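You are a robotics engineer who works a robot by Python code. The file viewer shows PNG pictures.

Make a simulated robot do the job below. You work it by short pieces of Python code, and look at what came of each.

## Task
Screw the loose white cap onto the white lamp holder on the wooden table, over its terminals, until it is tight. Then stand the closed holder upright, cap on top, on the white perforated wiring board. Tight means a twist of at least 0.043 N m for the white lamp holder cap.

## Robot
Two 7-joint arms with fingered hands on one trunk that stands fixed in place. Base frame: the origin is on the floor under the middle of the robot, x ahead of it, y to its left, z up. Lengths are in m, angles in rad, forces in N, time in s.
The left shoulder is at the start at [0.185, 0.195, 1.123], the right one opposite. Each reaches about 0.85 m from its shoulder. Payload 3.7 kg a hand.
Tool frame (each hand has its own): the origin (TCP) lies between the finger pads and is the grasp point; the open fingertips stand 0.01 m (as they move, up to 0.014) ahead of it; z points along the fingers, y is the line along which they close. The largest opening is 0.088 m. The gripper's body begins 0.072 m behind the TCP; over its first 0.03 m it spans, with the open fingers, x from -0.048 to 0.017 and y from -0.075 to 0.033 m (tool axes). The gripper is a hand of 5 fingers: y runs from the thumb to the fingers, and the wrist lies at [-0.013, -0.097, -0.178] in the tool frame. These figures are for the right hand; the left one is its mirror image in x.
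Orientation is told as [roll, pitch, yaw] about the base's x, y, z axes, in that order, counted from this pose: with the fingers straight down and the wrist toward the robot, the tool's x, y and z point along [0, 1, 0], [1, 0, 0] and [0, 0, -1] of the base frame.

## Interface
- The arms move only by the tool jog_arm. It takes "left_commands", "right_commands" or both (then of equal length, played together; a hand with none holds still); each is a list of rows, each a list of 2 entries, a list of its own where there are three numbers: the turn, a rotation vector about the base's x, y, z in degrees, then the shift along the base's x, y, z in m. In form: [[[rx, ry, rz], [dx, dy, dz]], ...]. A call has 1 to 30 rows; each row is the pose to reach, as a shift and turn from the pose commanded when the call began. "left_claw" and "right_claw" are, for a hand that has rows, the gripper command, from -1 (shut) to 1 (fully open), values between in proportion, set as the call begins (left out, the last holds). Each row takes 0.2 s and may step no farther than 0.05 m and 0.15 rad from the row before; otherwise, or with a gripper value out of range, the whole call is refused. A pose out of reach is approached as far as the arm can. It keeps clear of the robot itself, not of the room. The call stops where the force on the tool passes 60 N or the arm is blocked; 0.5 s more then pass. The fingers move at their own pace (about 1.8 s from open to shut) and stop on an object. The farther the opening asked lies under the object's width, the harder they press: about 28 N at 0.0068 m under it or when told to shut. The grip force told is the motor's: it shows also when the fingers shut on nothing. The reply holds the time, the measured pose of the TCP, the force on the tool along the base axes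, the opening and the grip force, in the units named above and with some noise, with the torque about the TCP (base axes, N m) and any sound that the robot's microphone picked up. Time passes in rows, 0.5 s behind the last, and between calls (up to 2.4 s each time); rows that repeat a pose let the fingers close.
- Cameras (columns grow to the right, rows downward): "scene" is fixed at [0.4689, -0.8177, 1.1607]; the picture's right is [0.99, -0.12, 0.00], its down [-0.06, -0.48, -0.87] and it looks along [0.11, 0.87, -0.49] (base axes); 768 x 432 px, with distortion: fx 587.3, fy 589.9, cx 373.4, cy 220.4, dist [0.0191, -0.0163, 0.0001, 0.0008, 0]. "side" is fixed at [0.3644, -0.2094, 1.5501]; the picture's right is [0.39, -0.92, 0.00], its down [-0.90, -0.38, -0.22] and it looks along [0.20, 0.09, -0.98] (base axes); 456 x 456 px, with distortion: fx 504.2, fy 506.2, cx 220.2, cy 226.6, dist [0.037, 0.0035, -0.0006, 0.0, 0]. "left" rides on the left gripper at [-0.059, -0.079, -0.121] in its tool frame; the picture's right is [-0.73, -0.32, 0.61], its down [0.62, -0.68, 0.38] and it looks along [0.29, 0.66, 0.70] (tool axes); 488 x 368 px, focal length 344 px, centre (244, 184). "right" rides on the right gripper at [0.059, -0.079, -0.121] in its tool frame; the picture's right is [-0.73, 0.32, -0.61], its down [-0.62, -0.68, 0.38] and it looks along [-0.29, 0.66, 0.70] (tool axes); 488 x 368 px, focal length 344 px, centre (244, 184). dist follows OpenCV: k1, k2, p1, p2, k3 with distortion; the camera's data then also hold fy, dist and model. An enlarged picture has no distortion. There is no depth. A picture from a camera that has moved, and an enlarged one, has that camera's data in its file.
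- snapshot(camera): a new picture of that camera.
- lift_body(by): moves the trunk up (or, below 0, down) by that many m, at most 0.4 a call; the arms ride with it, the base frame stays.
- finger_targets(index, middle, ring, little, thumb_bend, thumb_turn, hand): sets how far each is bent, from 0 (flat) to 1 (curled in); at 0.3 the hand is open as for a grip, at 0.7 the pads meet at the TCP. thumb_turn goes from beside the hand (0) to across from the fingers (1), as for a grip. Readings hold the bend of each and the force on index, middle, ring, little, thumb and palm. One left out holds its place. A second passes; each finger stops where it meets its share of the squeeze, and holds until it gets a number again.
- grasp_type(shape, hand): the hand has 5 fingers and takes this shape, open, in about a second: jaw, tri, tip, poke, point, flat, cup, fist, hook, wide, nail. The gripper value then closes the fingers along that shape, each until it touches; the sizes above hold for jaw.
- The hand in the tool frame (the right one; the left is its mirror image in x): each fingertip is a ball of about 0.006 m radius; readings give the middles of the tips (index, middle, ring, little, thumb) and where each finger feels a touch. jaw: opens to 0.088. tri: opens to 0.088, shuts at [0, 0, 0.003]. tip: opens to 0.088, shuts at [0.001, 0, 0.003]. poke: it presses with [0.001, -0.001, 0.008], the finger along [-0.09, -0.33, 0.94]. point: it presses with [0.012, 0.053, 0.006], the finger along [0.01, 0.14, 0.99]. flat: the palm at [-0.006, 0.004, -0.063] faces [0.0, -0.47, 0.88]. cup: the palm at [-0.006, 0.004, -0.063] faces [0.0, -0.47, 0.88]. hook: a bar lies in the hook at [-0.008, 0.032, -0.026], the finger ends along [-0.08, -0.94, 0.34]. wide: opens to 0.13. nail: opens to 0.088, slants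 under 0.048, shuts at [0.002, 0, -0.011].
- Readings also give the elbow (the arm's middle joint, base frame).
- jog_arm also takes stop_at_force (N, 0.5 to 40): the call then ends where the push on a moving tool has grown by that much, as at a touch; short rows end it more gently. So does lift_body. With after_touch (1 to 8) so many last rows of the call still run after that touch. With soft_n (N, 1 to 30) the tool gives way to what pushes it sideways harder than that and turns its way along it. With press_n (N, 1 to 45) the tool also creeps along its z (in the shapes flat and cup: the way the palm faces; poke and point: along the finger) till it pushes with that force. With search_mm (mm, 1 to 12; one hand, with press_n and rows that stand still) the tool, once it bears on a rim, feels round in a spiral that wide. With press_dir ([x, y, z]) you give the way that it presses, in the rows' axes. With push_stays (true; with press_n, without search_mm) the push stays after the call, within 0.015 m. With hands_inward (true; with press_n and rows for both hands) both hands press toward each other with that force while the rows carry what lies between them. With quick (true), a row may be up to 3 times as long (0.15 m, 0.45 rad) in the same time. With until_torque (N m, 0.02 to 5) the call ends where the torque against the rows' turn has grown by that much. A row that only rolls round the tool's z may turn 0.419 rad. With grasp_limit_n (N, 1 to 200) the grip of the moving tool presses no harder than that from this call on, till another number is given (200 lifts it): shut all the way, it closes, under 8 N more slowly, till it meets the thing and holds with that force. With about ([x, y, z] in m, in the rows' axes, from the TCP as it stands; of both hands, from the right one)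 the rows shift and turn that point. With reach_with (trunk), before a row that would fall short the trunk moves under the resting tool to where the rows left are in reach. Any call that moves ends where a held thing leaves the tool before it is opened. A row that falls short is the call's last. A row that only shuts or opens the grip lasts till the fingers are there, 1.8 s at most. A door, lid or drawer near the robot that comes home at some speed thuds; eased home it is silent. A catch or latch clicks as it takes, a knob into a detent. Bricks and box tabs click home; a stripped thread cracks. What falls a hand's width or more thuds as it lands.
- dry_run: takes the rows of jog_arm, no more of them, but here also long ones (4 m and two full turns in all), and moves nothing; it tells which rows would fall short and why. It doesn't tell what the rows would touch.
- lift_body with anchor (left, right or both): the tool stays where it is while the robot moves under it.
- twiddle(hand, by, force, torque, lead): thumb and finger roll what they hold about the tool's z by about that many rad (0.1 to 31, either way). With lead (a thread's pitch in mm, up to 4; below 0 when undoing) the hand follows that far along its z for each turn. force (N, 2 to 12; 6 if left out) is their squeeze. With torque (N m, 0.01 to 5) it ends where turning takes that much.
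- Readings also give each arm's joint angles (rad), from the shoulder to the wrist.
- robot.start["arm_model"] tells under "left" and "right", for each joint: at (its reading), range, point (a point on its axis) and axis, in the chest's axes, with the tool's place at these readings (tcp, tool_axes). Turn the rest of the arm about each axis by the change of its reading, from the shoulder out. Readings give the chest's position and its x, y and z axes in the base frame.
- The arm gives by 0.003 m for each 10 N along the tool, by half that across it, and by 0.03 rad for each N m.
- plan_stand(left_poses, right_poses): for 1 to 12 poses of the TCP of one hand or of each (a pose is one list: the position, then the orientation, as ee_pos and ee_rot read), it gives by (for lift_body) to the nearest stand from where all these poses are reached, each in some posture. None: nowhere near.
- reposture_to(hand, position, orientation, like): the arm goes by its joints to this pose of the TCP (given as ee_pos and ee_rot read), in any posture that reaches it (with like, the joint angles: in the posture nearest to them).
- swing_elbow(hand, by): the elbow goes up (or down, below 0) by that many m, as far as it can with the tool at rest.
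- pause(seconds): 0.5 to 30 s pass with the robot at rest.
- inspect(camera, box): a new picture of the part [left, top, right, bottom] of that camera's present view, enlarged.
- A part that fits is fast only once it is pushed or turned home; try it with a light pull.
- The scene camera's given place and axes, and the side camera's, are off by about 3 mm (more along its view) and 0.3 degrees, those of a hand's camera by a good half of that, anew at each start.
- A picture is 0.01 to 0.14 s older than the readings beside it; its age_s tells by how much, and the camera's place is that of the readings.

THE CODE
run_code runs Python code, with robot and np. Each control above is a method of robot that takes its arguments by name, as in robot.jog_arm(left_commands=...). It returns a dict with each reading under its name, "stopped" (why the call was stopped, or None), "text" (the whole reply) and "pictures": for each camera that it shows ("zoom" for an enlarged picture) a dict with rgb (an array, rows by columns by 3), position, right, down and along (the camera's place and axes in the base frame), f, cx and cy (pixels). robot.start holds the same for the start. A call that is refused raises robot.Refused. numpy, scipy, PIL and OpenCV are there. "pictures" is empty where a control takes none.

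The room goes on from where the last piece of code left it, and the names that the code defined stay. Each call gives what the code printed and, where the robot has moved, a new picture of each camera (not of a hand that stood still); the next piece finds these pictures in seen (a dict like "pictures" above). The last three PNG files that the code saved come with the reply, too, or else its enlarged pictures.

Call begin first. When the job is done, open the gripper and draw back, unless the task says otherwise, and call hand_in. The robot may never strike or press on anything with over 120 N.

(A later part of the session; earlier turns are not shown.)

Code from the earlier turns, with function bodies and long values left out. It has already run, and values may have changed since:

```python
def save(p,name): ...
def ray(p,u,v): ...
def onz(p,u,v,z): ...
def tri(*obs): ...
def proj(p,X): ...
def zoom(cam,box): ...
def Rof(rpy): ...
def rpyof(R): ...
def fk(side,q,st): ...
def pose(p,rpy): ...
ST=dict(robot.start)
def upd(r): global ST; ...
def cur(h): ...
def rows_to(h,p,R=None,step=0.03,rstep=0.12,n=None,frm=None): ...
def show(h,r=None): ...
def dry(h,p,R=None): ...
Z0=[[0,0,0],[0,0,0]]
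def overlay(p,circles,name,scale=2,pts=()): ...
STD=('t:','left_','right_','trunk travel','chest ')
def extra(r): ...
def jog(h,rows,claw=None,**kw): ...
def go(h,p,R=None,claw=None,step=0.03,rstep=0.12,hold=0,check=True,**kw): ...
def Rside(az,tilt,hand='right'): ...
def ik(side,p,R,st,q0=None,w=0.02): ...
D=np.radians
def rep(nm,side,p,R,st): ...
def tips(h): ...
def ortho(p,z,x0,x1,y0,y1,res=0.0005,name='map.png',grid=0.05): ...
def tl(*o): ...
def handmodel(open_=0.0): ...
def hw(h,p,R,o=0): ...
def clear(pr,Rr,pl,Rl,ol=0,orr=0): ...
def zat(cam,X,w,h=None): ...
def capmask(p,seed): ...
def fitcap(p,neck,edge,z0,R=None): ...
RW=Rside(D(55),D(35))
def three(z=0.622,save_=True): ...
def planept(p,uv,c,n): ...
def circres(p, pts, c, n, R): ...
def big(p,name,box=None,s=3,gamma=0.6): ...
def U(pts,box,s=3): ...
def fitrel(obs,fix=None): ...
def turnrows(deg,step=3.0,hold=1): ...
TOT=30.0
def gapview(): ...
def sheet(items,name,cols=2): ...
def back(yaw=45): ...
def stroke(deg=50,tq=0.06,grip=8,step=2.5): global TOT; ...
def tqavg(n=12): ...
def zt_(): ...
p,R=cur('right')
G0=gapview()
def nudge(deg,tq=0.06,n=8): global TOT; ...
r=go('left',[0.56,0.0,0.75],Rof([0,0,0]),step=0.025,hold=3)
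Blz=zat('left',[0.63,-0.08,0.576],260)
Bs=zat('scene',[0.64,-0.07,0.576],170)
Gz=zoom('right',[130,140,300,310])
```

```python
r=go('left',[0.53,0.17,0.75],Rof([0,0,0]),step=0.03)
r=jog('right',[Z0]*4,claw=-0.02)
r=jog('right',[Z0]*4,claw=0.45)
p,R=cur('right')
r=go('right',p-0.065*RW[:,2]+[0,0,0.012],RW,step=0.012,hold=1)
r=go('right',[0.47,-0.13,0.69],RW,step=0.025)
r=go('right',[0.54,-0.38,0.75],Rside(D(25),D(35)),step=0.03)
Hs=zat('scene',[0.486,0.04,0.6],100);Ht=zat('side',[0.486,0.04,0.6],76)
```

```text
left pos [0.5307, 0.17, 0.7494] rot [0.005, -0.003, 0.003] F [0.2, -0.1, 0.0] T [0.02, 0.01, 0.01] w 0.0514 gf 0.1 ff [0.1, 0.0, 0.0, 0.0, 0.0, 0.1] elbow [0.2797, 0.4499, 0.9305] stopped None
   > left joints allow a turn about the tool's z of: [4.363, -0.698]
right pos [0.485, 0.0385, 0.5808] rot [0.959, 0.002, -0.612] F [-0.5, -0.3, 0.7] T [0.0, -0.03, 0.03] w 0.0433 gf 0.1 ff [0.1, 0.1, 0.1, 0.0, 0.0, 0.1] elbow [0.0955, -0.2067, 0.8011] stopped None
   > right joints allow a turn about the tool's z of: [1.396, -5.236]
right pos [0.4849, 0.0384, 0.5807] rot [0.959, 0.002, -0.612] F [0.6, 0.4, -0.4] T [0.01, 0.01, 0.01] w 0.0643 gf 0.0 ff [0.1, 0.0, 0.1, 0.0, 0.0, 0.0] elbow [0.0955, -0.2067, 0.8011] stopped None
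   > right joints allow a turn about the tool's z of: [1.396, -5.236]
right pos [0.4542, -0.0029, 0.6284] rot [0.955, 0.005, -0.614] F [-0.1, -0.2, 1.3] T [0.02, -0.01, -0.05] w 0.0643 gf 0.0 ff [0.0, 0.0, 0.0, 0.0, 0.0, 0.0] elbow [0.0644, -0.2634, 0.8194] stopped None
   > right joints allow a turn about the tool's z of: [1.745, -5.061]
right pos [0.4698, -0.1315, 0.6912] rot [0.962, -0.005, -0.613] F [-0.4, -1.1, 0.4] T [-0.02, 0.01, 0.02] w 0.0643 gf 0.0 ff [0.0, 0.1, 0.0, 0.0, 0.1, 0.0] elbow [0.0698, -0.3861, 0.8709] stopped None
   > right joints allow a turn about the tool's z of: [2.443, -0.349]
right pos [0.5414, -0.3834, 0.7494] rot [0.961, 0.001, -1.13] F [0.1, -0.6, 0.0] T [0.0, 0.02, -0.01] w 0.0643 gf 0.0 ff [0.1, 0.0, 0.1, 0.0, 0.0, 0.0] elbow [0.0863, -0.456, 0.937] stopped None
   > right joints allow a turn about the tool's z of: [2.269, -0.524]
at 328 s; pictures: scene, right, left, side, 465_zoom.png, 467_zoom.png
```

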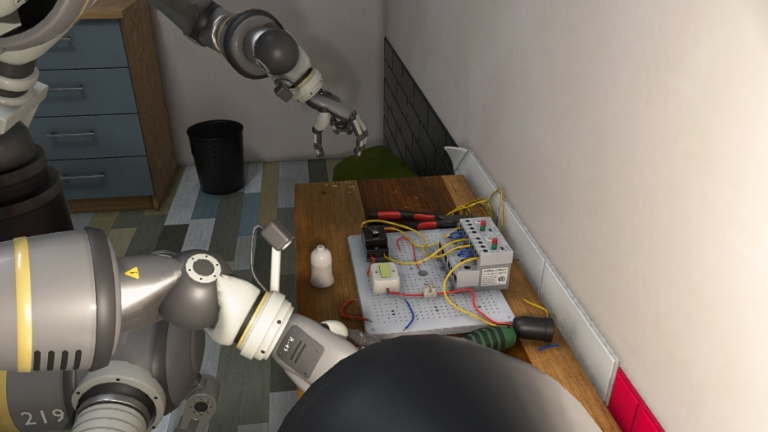

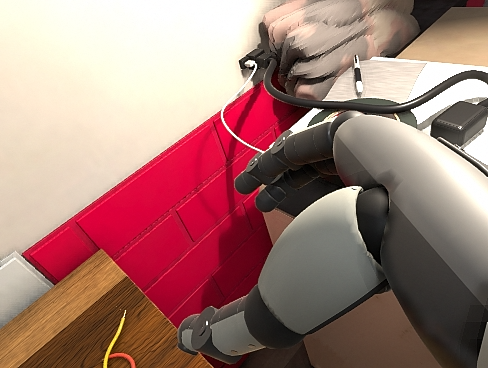

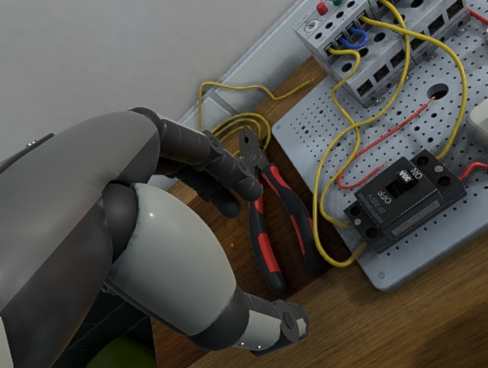

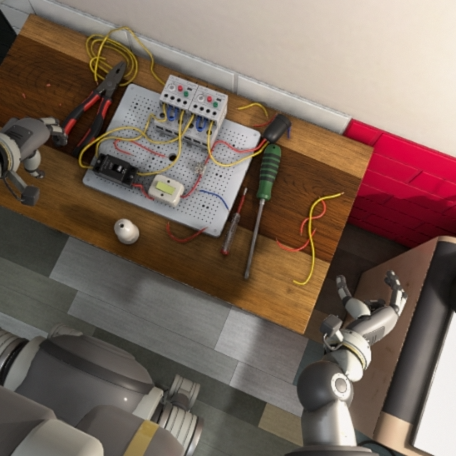

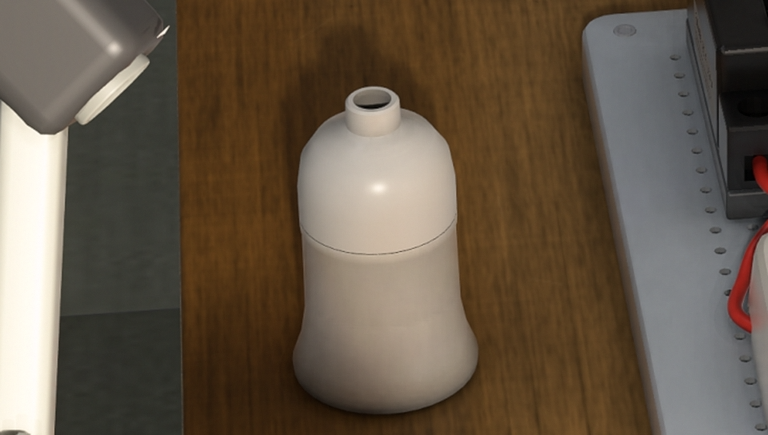

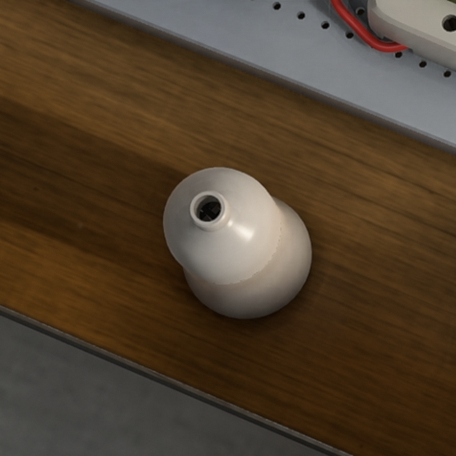

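```python
print(tri((Hs,372,98),(Ht,209,208)))
RL=Rof([0,0,D(-10)])
r=go('left',[0.4862,0.0401,0.68],RL,claw=0.3,step=0.025,hold=2)
r=go('left',[0.4862,0.0401,0.645],RL,step=0.01,hold=2)
r=go('left',[0.4862,0.0401,0.601],RL,step=0.004,hold=2,stop_at_force=3)
a=zat('scene',[0.486,0.04,0.61],100);c=zoom('left',[160,150,360,350])
```

```text
(array([0.4855, 0.0412, 0.6326]), [0.0007, 0.0007])
left pos [0.486, 0.0433, 0.6758] rot [0.001, 0.001, -0.174] F [0.3, 0.4, -0.6] T [-0.01, -0.02, -0.03] w 0.0558 gf 0.0 ff [0.0, 0.1, 0.0, 0.0, 0.0, 0.1] elbow [0.2907, 0.3636, 0.854] stopped None
   > left joints allow a turn about the tool's z of: [4.887, -1.745]
left pos [0.4861, 0.0377, 0.6485] rot [-0.001, 0.003, -0.174] F [0.0, 0.4, -0.5] T [-0.02, 0.02, -0.01] w 0.0558 gf 0.1 ff [0.0, 0.0, 0.0, 0.0, 0.0, 0.0] elbow [0.2818, 0.3552, 0.8457] stopped None
   > left joints allow a turn about the tool's z of: [4.887, -1.92]
left pos [0.4886, 0.0408, 0.6022] rot [-0.001, 0.003, -0.172] F [0.4, 0.4, 0.2] T [0.02, 0.03, 0.01] w 0.0558 gf 0.1 ff [0.0, 0.0, 0.0, 0.1, 0.1, 0.0] elbow [0.2759, 0.3499, 0.8414] stopped None
   > left joints allow a turn about the tool's z of: [1.396, -2.269]
at 335 s; pictures: scene, left, side, 476_zoom.png, 477_zoom.png
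```

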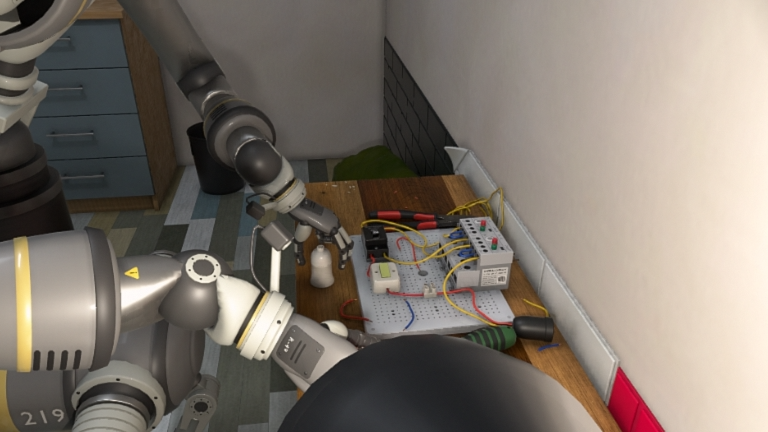

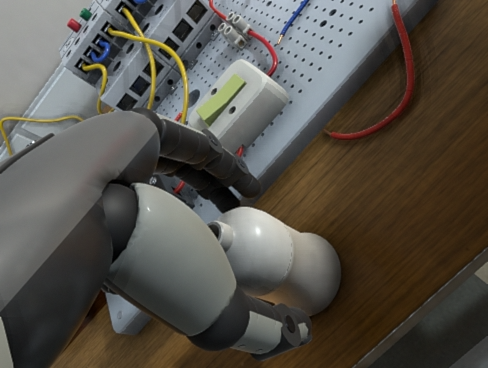

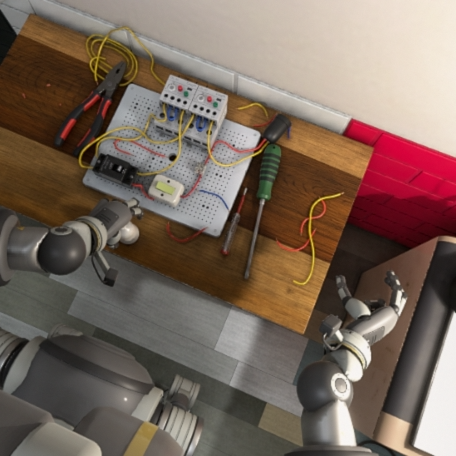

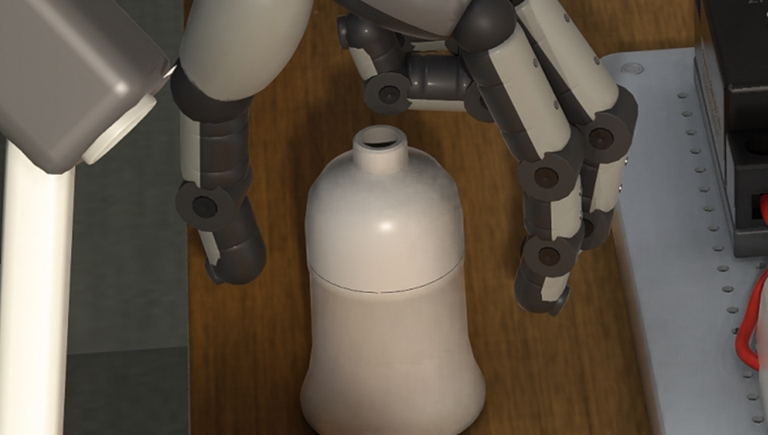

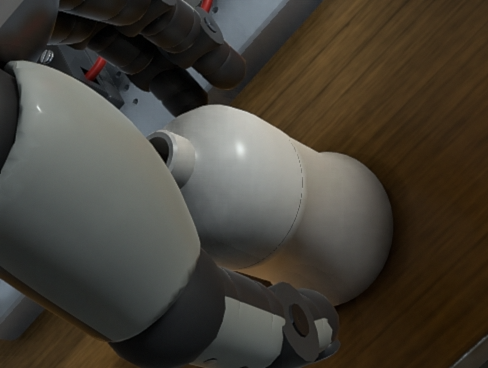

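```python
r=jog('left',[[[0,0,0],[-0.0015,-0.0003,-0.002]]]*4)
r=jog('left',[Z0]*5,claw=-0.08,grasp_limit_n=6)
r=jog('left',[Z0]*10,claw=-1,grasp_limit_n=10)
print(r['left_touch'],r['left_fingertips'])
a=zat('scene',[0.486,0.04,0.60],100);Lg0=zoom('left',[160,150,360,350]);PLG=cur('left')
```

```text
left pos [0.4864, 0.0394, 0.6012] rot [-0.001, 0.003, -0.172] F [-0.2, 0.7, -0.4] T [-0.01, 0.02, -0.03] w 0.0558 gf 0.1 ff [0.1, 0.1, 0.0, 0.0, 0.1, 0.0] elbow [0.2724, 0.3498, 0.8404] stopped None
   > left joints allow a turn about the tool's z of: [1.396, -2.269]
left pos [0.4865, 0.0394, 0.6013] rot [-0.001, 0.001, -0.172] F [-0.5, -0.2, -0.4] T [-0.02, 0.02, 0.01] w 0.0408 gf 0.2 ff [0.0, 0.0, 0.0, 0.0, 0.0, 0.0] elbow [0.2724, 0.3498, 0.8404] stopped None
   > left joints allow a turn about the tool's z of: [1.396, -2.269]
left pos [0.4865, 0.0394, 0.6012] rot [-0.001, 0.001, -0.172] F [0.0, -0.1, 0.3] T [-0.02, -0.02, -0.02] w 0.0285 gf 7.4 ff [2.8, 3.8, 0.1, 0.0, 6.6, 0.0] elbow [0.2724, 0.3498, 0.8404] stopped None
   > left joints allow a turn about the tool's z of: [1.396, -2.269]
[[-0.006, 0.0137, 0.0032], [0.0071, 0.0155, 0.0029], None, None, [-0.0002, -0.0175, 0.0024]] [[-0.0069, 0.0182, 0.0028], [0.0075, 0.0193, 0.0031], [0.021, -0.0045, -0.0543], [0.0306, -0.0055, -0.0588], [-0.0004, -0.0234, 0.0024]]
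at 340 s; pictures: scene, left, side, 483_zoom.png, 484_zoom.png
```

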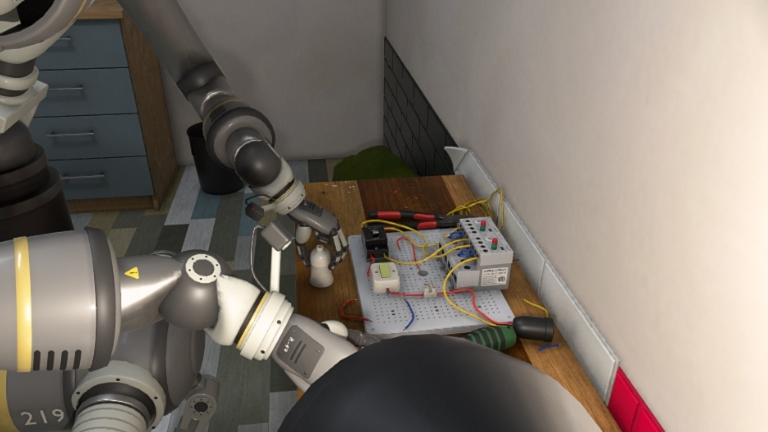

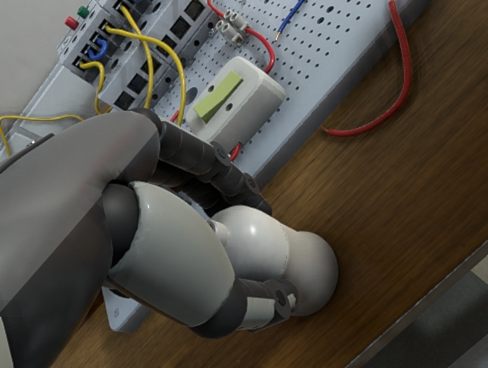

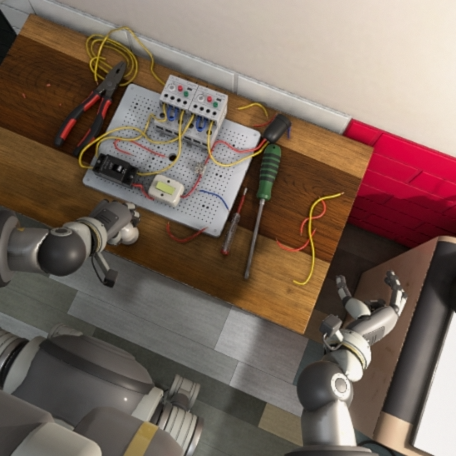

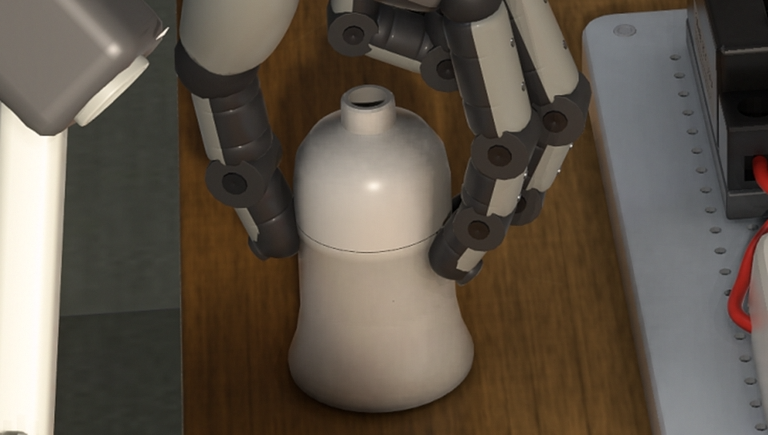

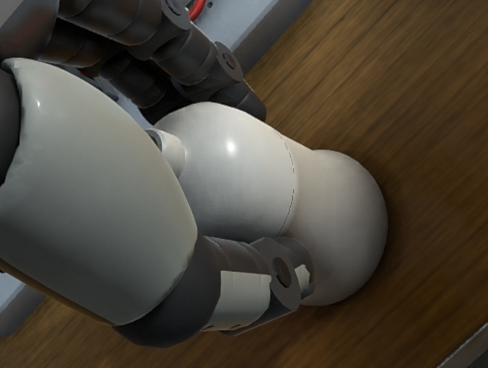

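```python
r=jog('left',[Z0]*4+[[[0,0,0],[0,0,0.005*(i+1)]] for i in range(4)]+[[[0,0,0],[0,0,0.02+0.012*(i+1)]] for i in range(5)])
r=go('left',[0.584,-0.075,0.68],RL,step=0.02,hold=2)
r=go('left',[0.584,-0.075,0.631],RL,step=0.008,hold=3,stop_at_force=3)
a=zat('scene',[0.584,-0.075,0.60],128);Lg1=zoom('left',[160,150,360,350])
p,R=cur('left')
L=robot.snapshot(camera='left')['pictures']['left']
overlay(L,[((p[0],p[1],0.575),0.0207,'red')],'o1.png');overlay(a,[((p[0],p[1],0.575),0.0207,'red')],'o2.png',1);save(Lg1,'o3.png')
```

```text
left pos [0.4829, 0.0382, 0.6776] rot [0.001, 0.001, -0.172] F [0.6, -0.4, -0.3] T [-0.02, -0.06, -0.02] w 0.0283 gf 6.9 ff [2.6, 4.2, 0.1, 0.0, 6.8, 0.1] elbow [0.2882, 0.3598, 0.8489] stopped None
   > left joints allow a turn about the tool's z of: [4.887, -1.745]
left pos [0.5841, -0.0721, 0.6812] rot [-0.001, -0.007, -0.181] F [-0.5, -0.4, -0.4] T [0.0, 0.02, 0.0] w 0.0286 gf 6.9 ff [2.7, 3.5, 0.1, 0.0, 6.1, 0.1] elbow [0.3646, 0.2407, 0.8446] stopped None
   > left joints allow a turn about the tool's z of: [3.84, -1.571]
left pos [0.585, -0.076, 0.6317] rot [-0.002, 0.002, -0.172] F [-0.4, 0.2, -1.1] T [0.01, -0.01, -0.01] w 0.0286 gf 6.9 ff [2.4, 3.8, 0.0, 0.0, 6.3, 0.0] elbow [0.3548, 0.232, 0.8352] stopped None
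   > left joints allow a turn about the tool's z of: [2.618, -1.92]
at 348 s; pictures: scene, left, side, o1.png, o2.png, o3.png
```

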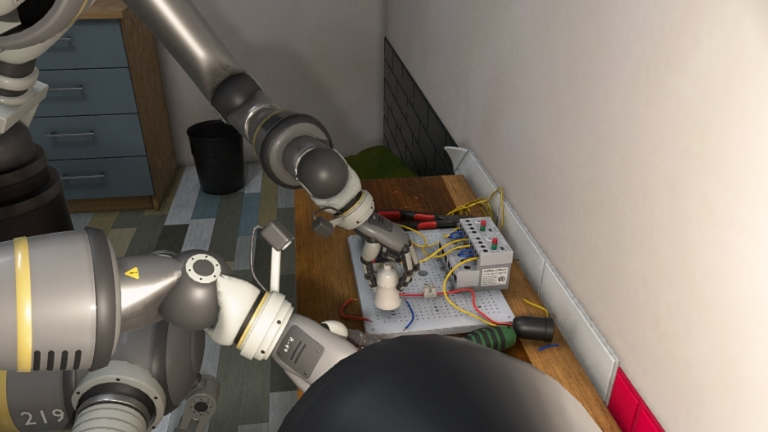

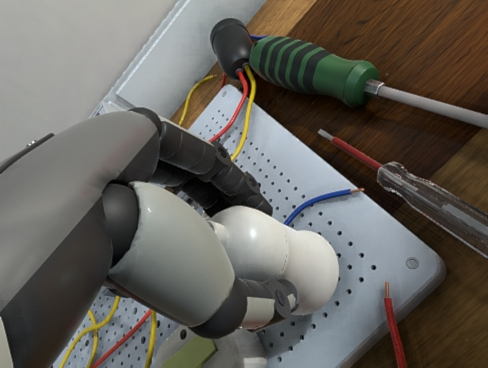

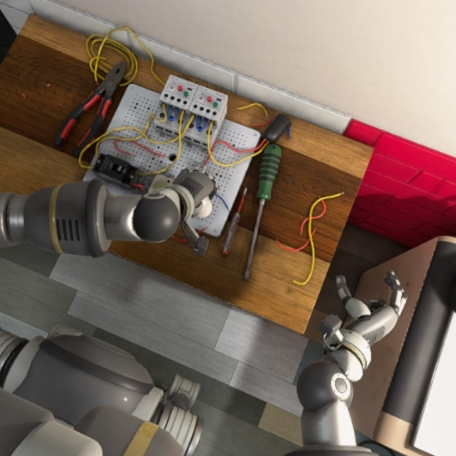

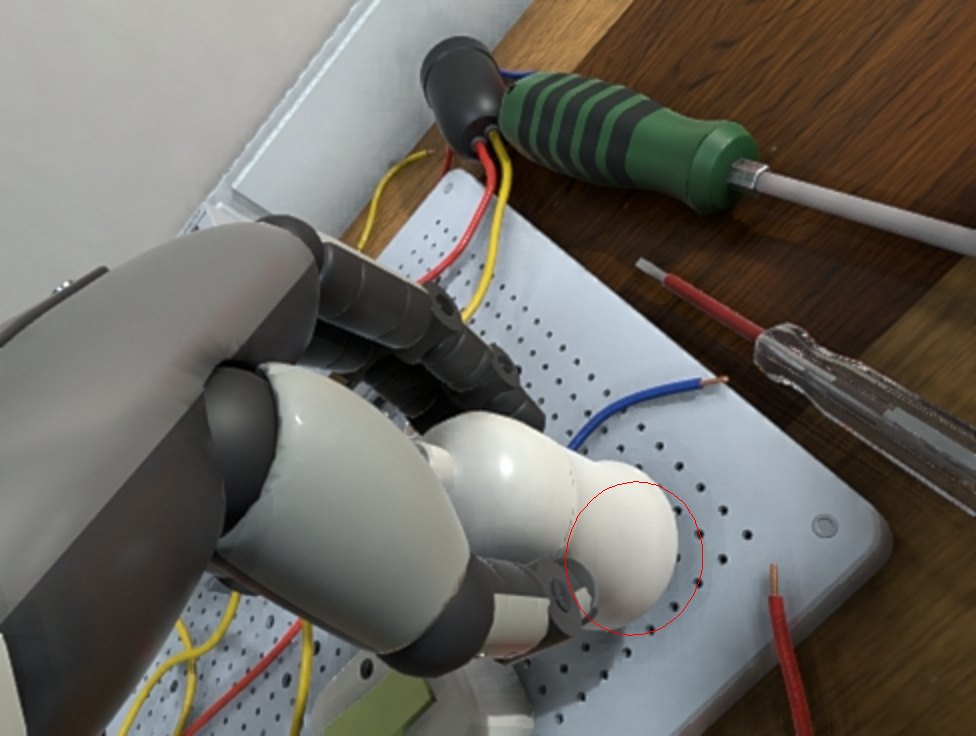

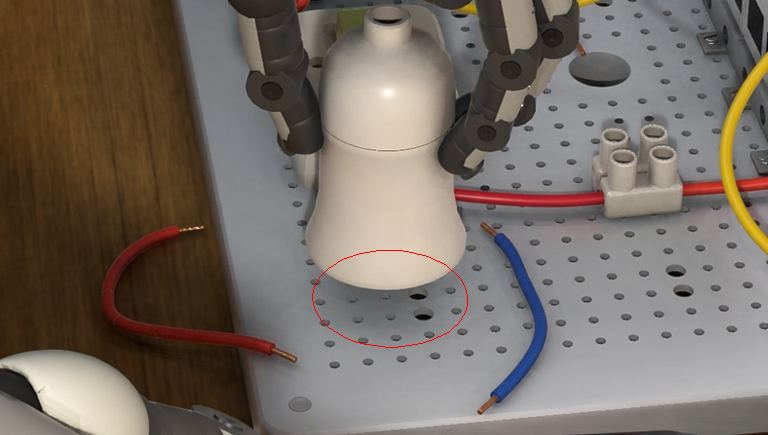

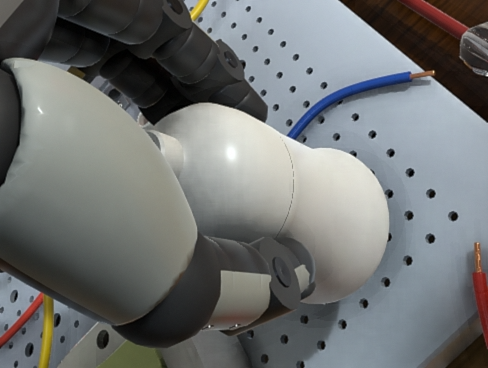

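```python
r=jog('left',[[[0,0,0],[0,0,-0.003*(i+1)]] for i in range(3)]+[[[0,0,0],[0,0,-0.009-0.0008*(i+1)]] for i in range(20)],stop_at_force=3)
r=upd(robot.pause(seconds=1));show('left',r)
a=zat('scene',[0.584,-0.075,0.60],128);Lg2=zoom('left',[160,150,360,350])
```

```text
left pos [0.586, -0.0764, 0.6132] rot [-0.002, 0.003, -0.172] F [-0.5, 0.4, 1.4] T [0.02, 0.04, 0.0] w 0.0291 gf 8.7 ff [3.1, 5.2, 0.1, 0.1, 8.3, 0.1] elbow [0.3518, 0.2241, 0.8358] stopped stopped in row 17 (left hand): the force on the tool changed by as much as was asked; the commanded pose now lies on the row's line, as far along as the tool got
   > left joints allow a turn about the tool's z of: [2.443, -1.396]
   > stopped in row 17 (left hand): the force on the tool changed by as much as was asked; the commanded pose now lies on the row's line, as far along as the tool got
left pos [0.5854, -0.0767, 0.6134] rot [-0.002, 0.002, -0.172] F [-0.4, -0.6, 0.0] T [-0.04, -0.01, -0.01] w 0.0291 gf 8.3 ff [3.1, 5.3, 0.1, 0.0, 8.0, 0.1] elbow [0.3493, 0.2234, 0.8343] stopped None
at 353 s; pictures: scene, left, side, 499_zoom.png, 500_zoom.png
```

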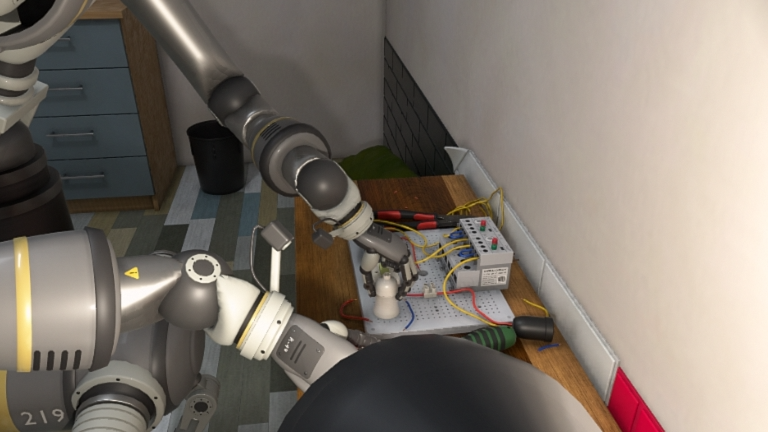

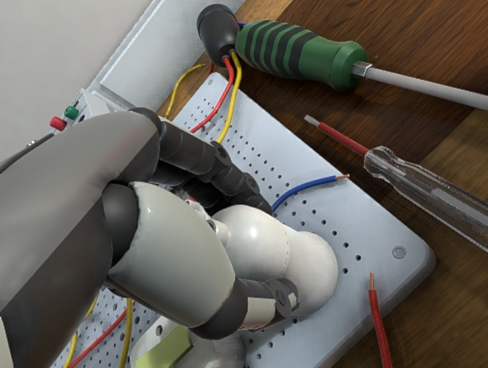

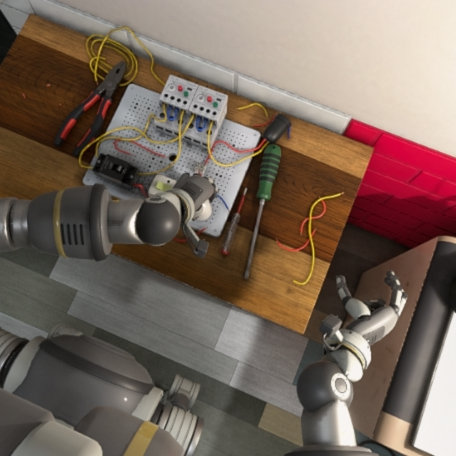

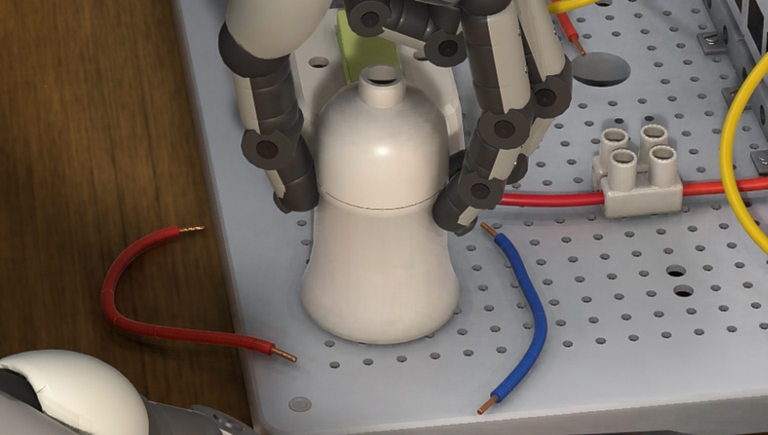

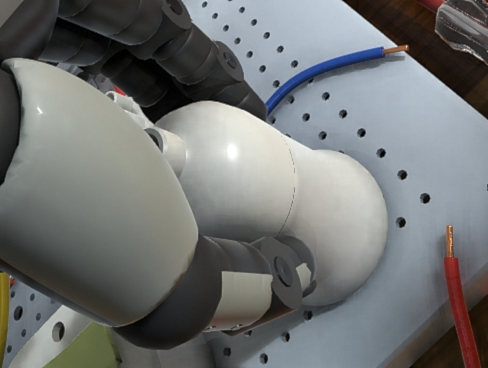

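```python
r=jog('left',[Z0]*4,claw=-0.1)
r=jog('left',[Z0]*4,claw=0.35)
r=jog('left',[[[0,0,0],[0,0,0.006*(i+1)]] for i in range(9)],stop_at_force=3)
r=jog('left',[[[0,0,0],[0,0,0.02*(i+1)]] for i in range(4)])
Fl=zat('left',[0.584,-0.076,0.6],160)
r=go('left',[0.54,0.22,0.83],Rof([0,0,0]),claw=1,step=0.03)
r=jog('right',[Z0]*3,claw=1)
r=upd(robot.pause(seconds=3))
Fs=zat('scene',[0.584,-0.075,0.60],128);Ft=zoom('side',[60,20,380,340])
```

```text
left pos [0.5854, -0.0767, 0.6133] rot [-0.002, 0.002, -0.172] F [0.4, -0.2, 0.0] T [0.04, 0.01, 0.03] w 0.0394 gf 0.1 ff [0.0, 0.0, 0.0, 0.0, 0.0, 0.1] elbow [0.3493, 0.2234, 0.8343] stopped None
   > left joints allow a turn about the tool's z of: [2.443, -1.396]
left pos [0.5854, -0.0767, 0.6133] rot [-0.002, 0.002, -0.172] F [-0.1, -0.4, 0.3] T [-0.02, 0.02, 0.01] w 0.0579 gf 0.0 ff [0.0, 0.0, 0.0, 0.0, 0.0, 0.1] elbow [0.3493, 0.2234, 0.8343] stopped None
   > left joints allow a turn about the tool's z of: [2.443, -1.396]
left pos [0.5842, -0.077, 0.6676] rot [-0.002, 0.002, -0.172] F [0.4, -0.2, 0.3] T [0.01, 0.01, -0.01] w 0.0579 gf 0.0 ff [0.0, 0.1, 0.0, 0.0, 0.0, 0.0] elbow [0.3573, 0.2319, 0.8409] stopped None
   > left joints allow a turn about the tool's z of: [3.316, -1.571]
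left pos [0.5855, -0.0772, 0.7475] rot [-0.002, 0.003, -0.172] F [-0.1, 0.4, -0.1] T [0.02, 0.0, -0.01] w 0.0579 gf 0.0 ff [0.1, 0.1, 0.0, 0.0, 0.1, 0.0] elbow [0.3809, 0.2305, 0.8567] stopped None
   > left joints allow a turn about the tool's z of: [4.014, -1.222]
left pos [0.5385, 0.2188, 0.8301] rot [-0.003, -0.002, -0.007] F [0.3, -0.1, 0.3] T [-0.01, -0.03, -0.02] w 0.088 gf 0.2 ff [0.0, 0.0, 0.1, 0.0, 0.0, 0.0] elbow [0.2659, 0.4835, 0.9721] stopped None
   > left joints allow a turn about the tool's z of: [4.189, -0.698]
right pos [0.5403, -0.3828, 0.7493] rot [0.959, 0.001, -1.131] F [0.0, 0.9, 0.2] T [-0.03, 0.04, -0.02] w 0.0827 gf 0.0 ff [0.1, 0.0, 0.0, 0.0, 0.0, 0.1] elbow [0.0834, -0.4561, 0.9367] stopped None
   > right joints allow a turn about the tool's z of: [2.269, -5.585]
at 371 s; pictures: scene, right, left, side, 507_zoom.png, 513_zoom.png, 514_zoom.png
```

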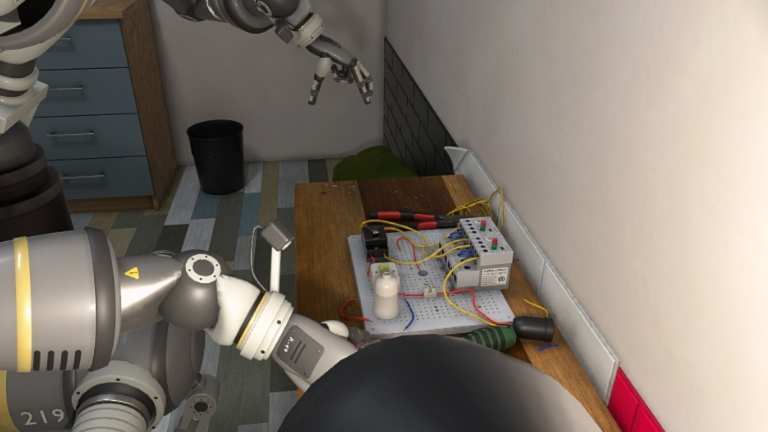

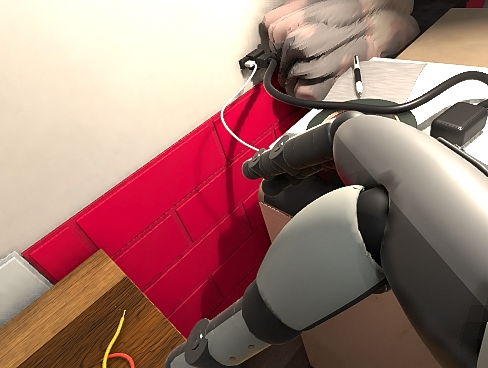

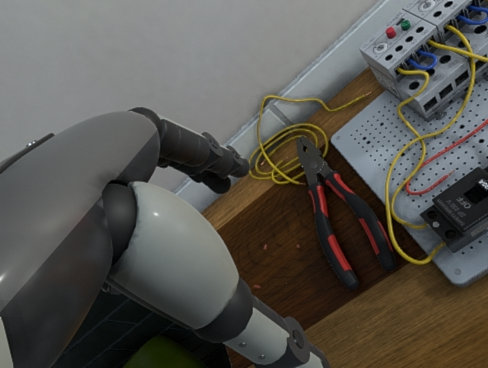

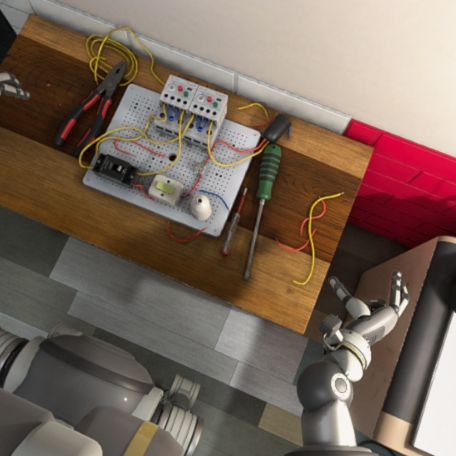

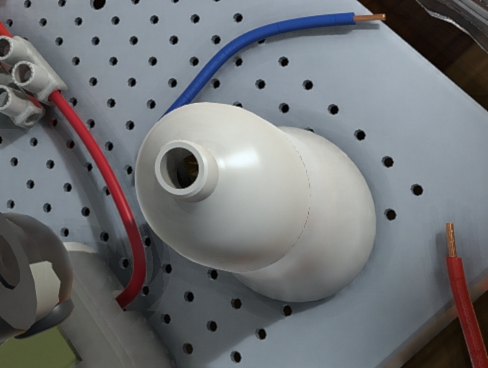

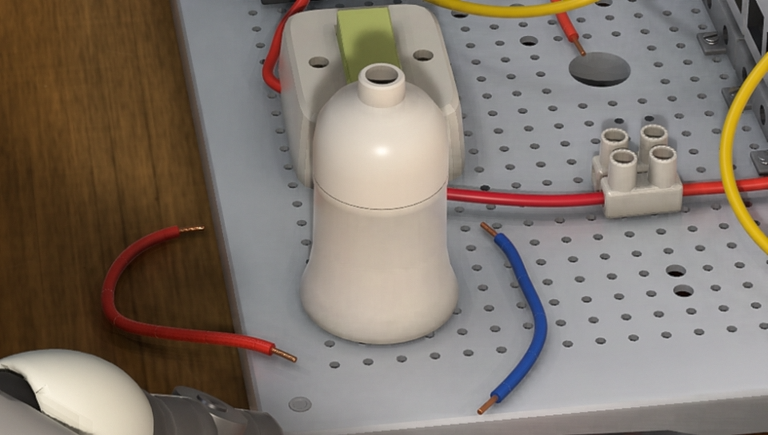

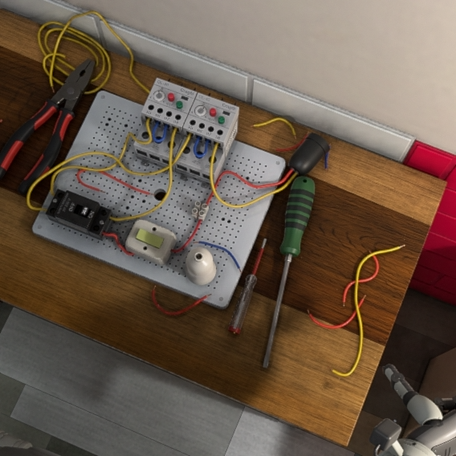

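Request:
hand_in()

```text
Handed in.
```

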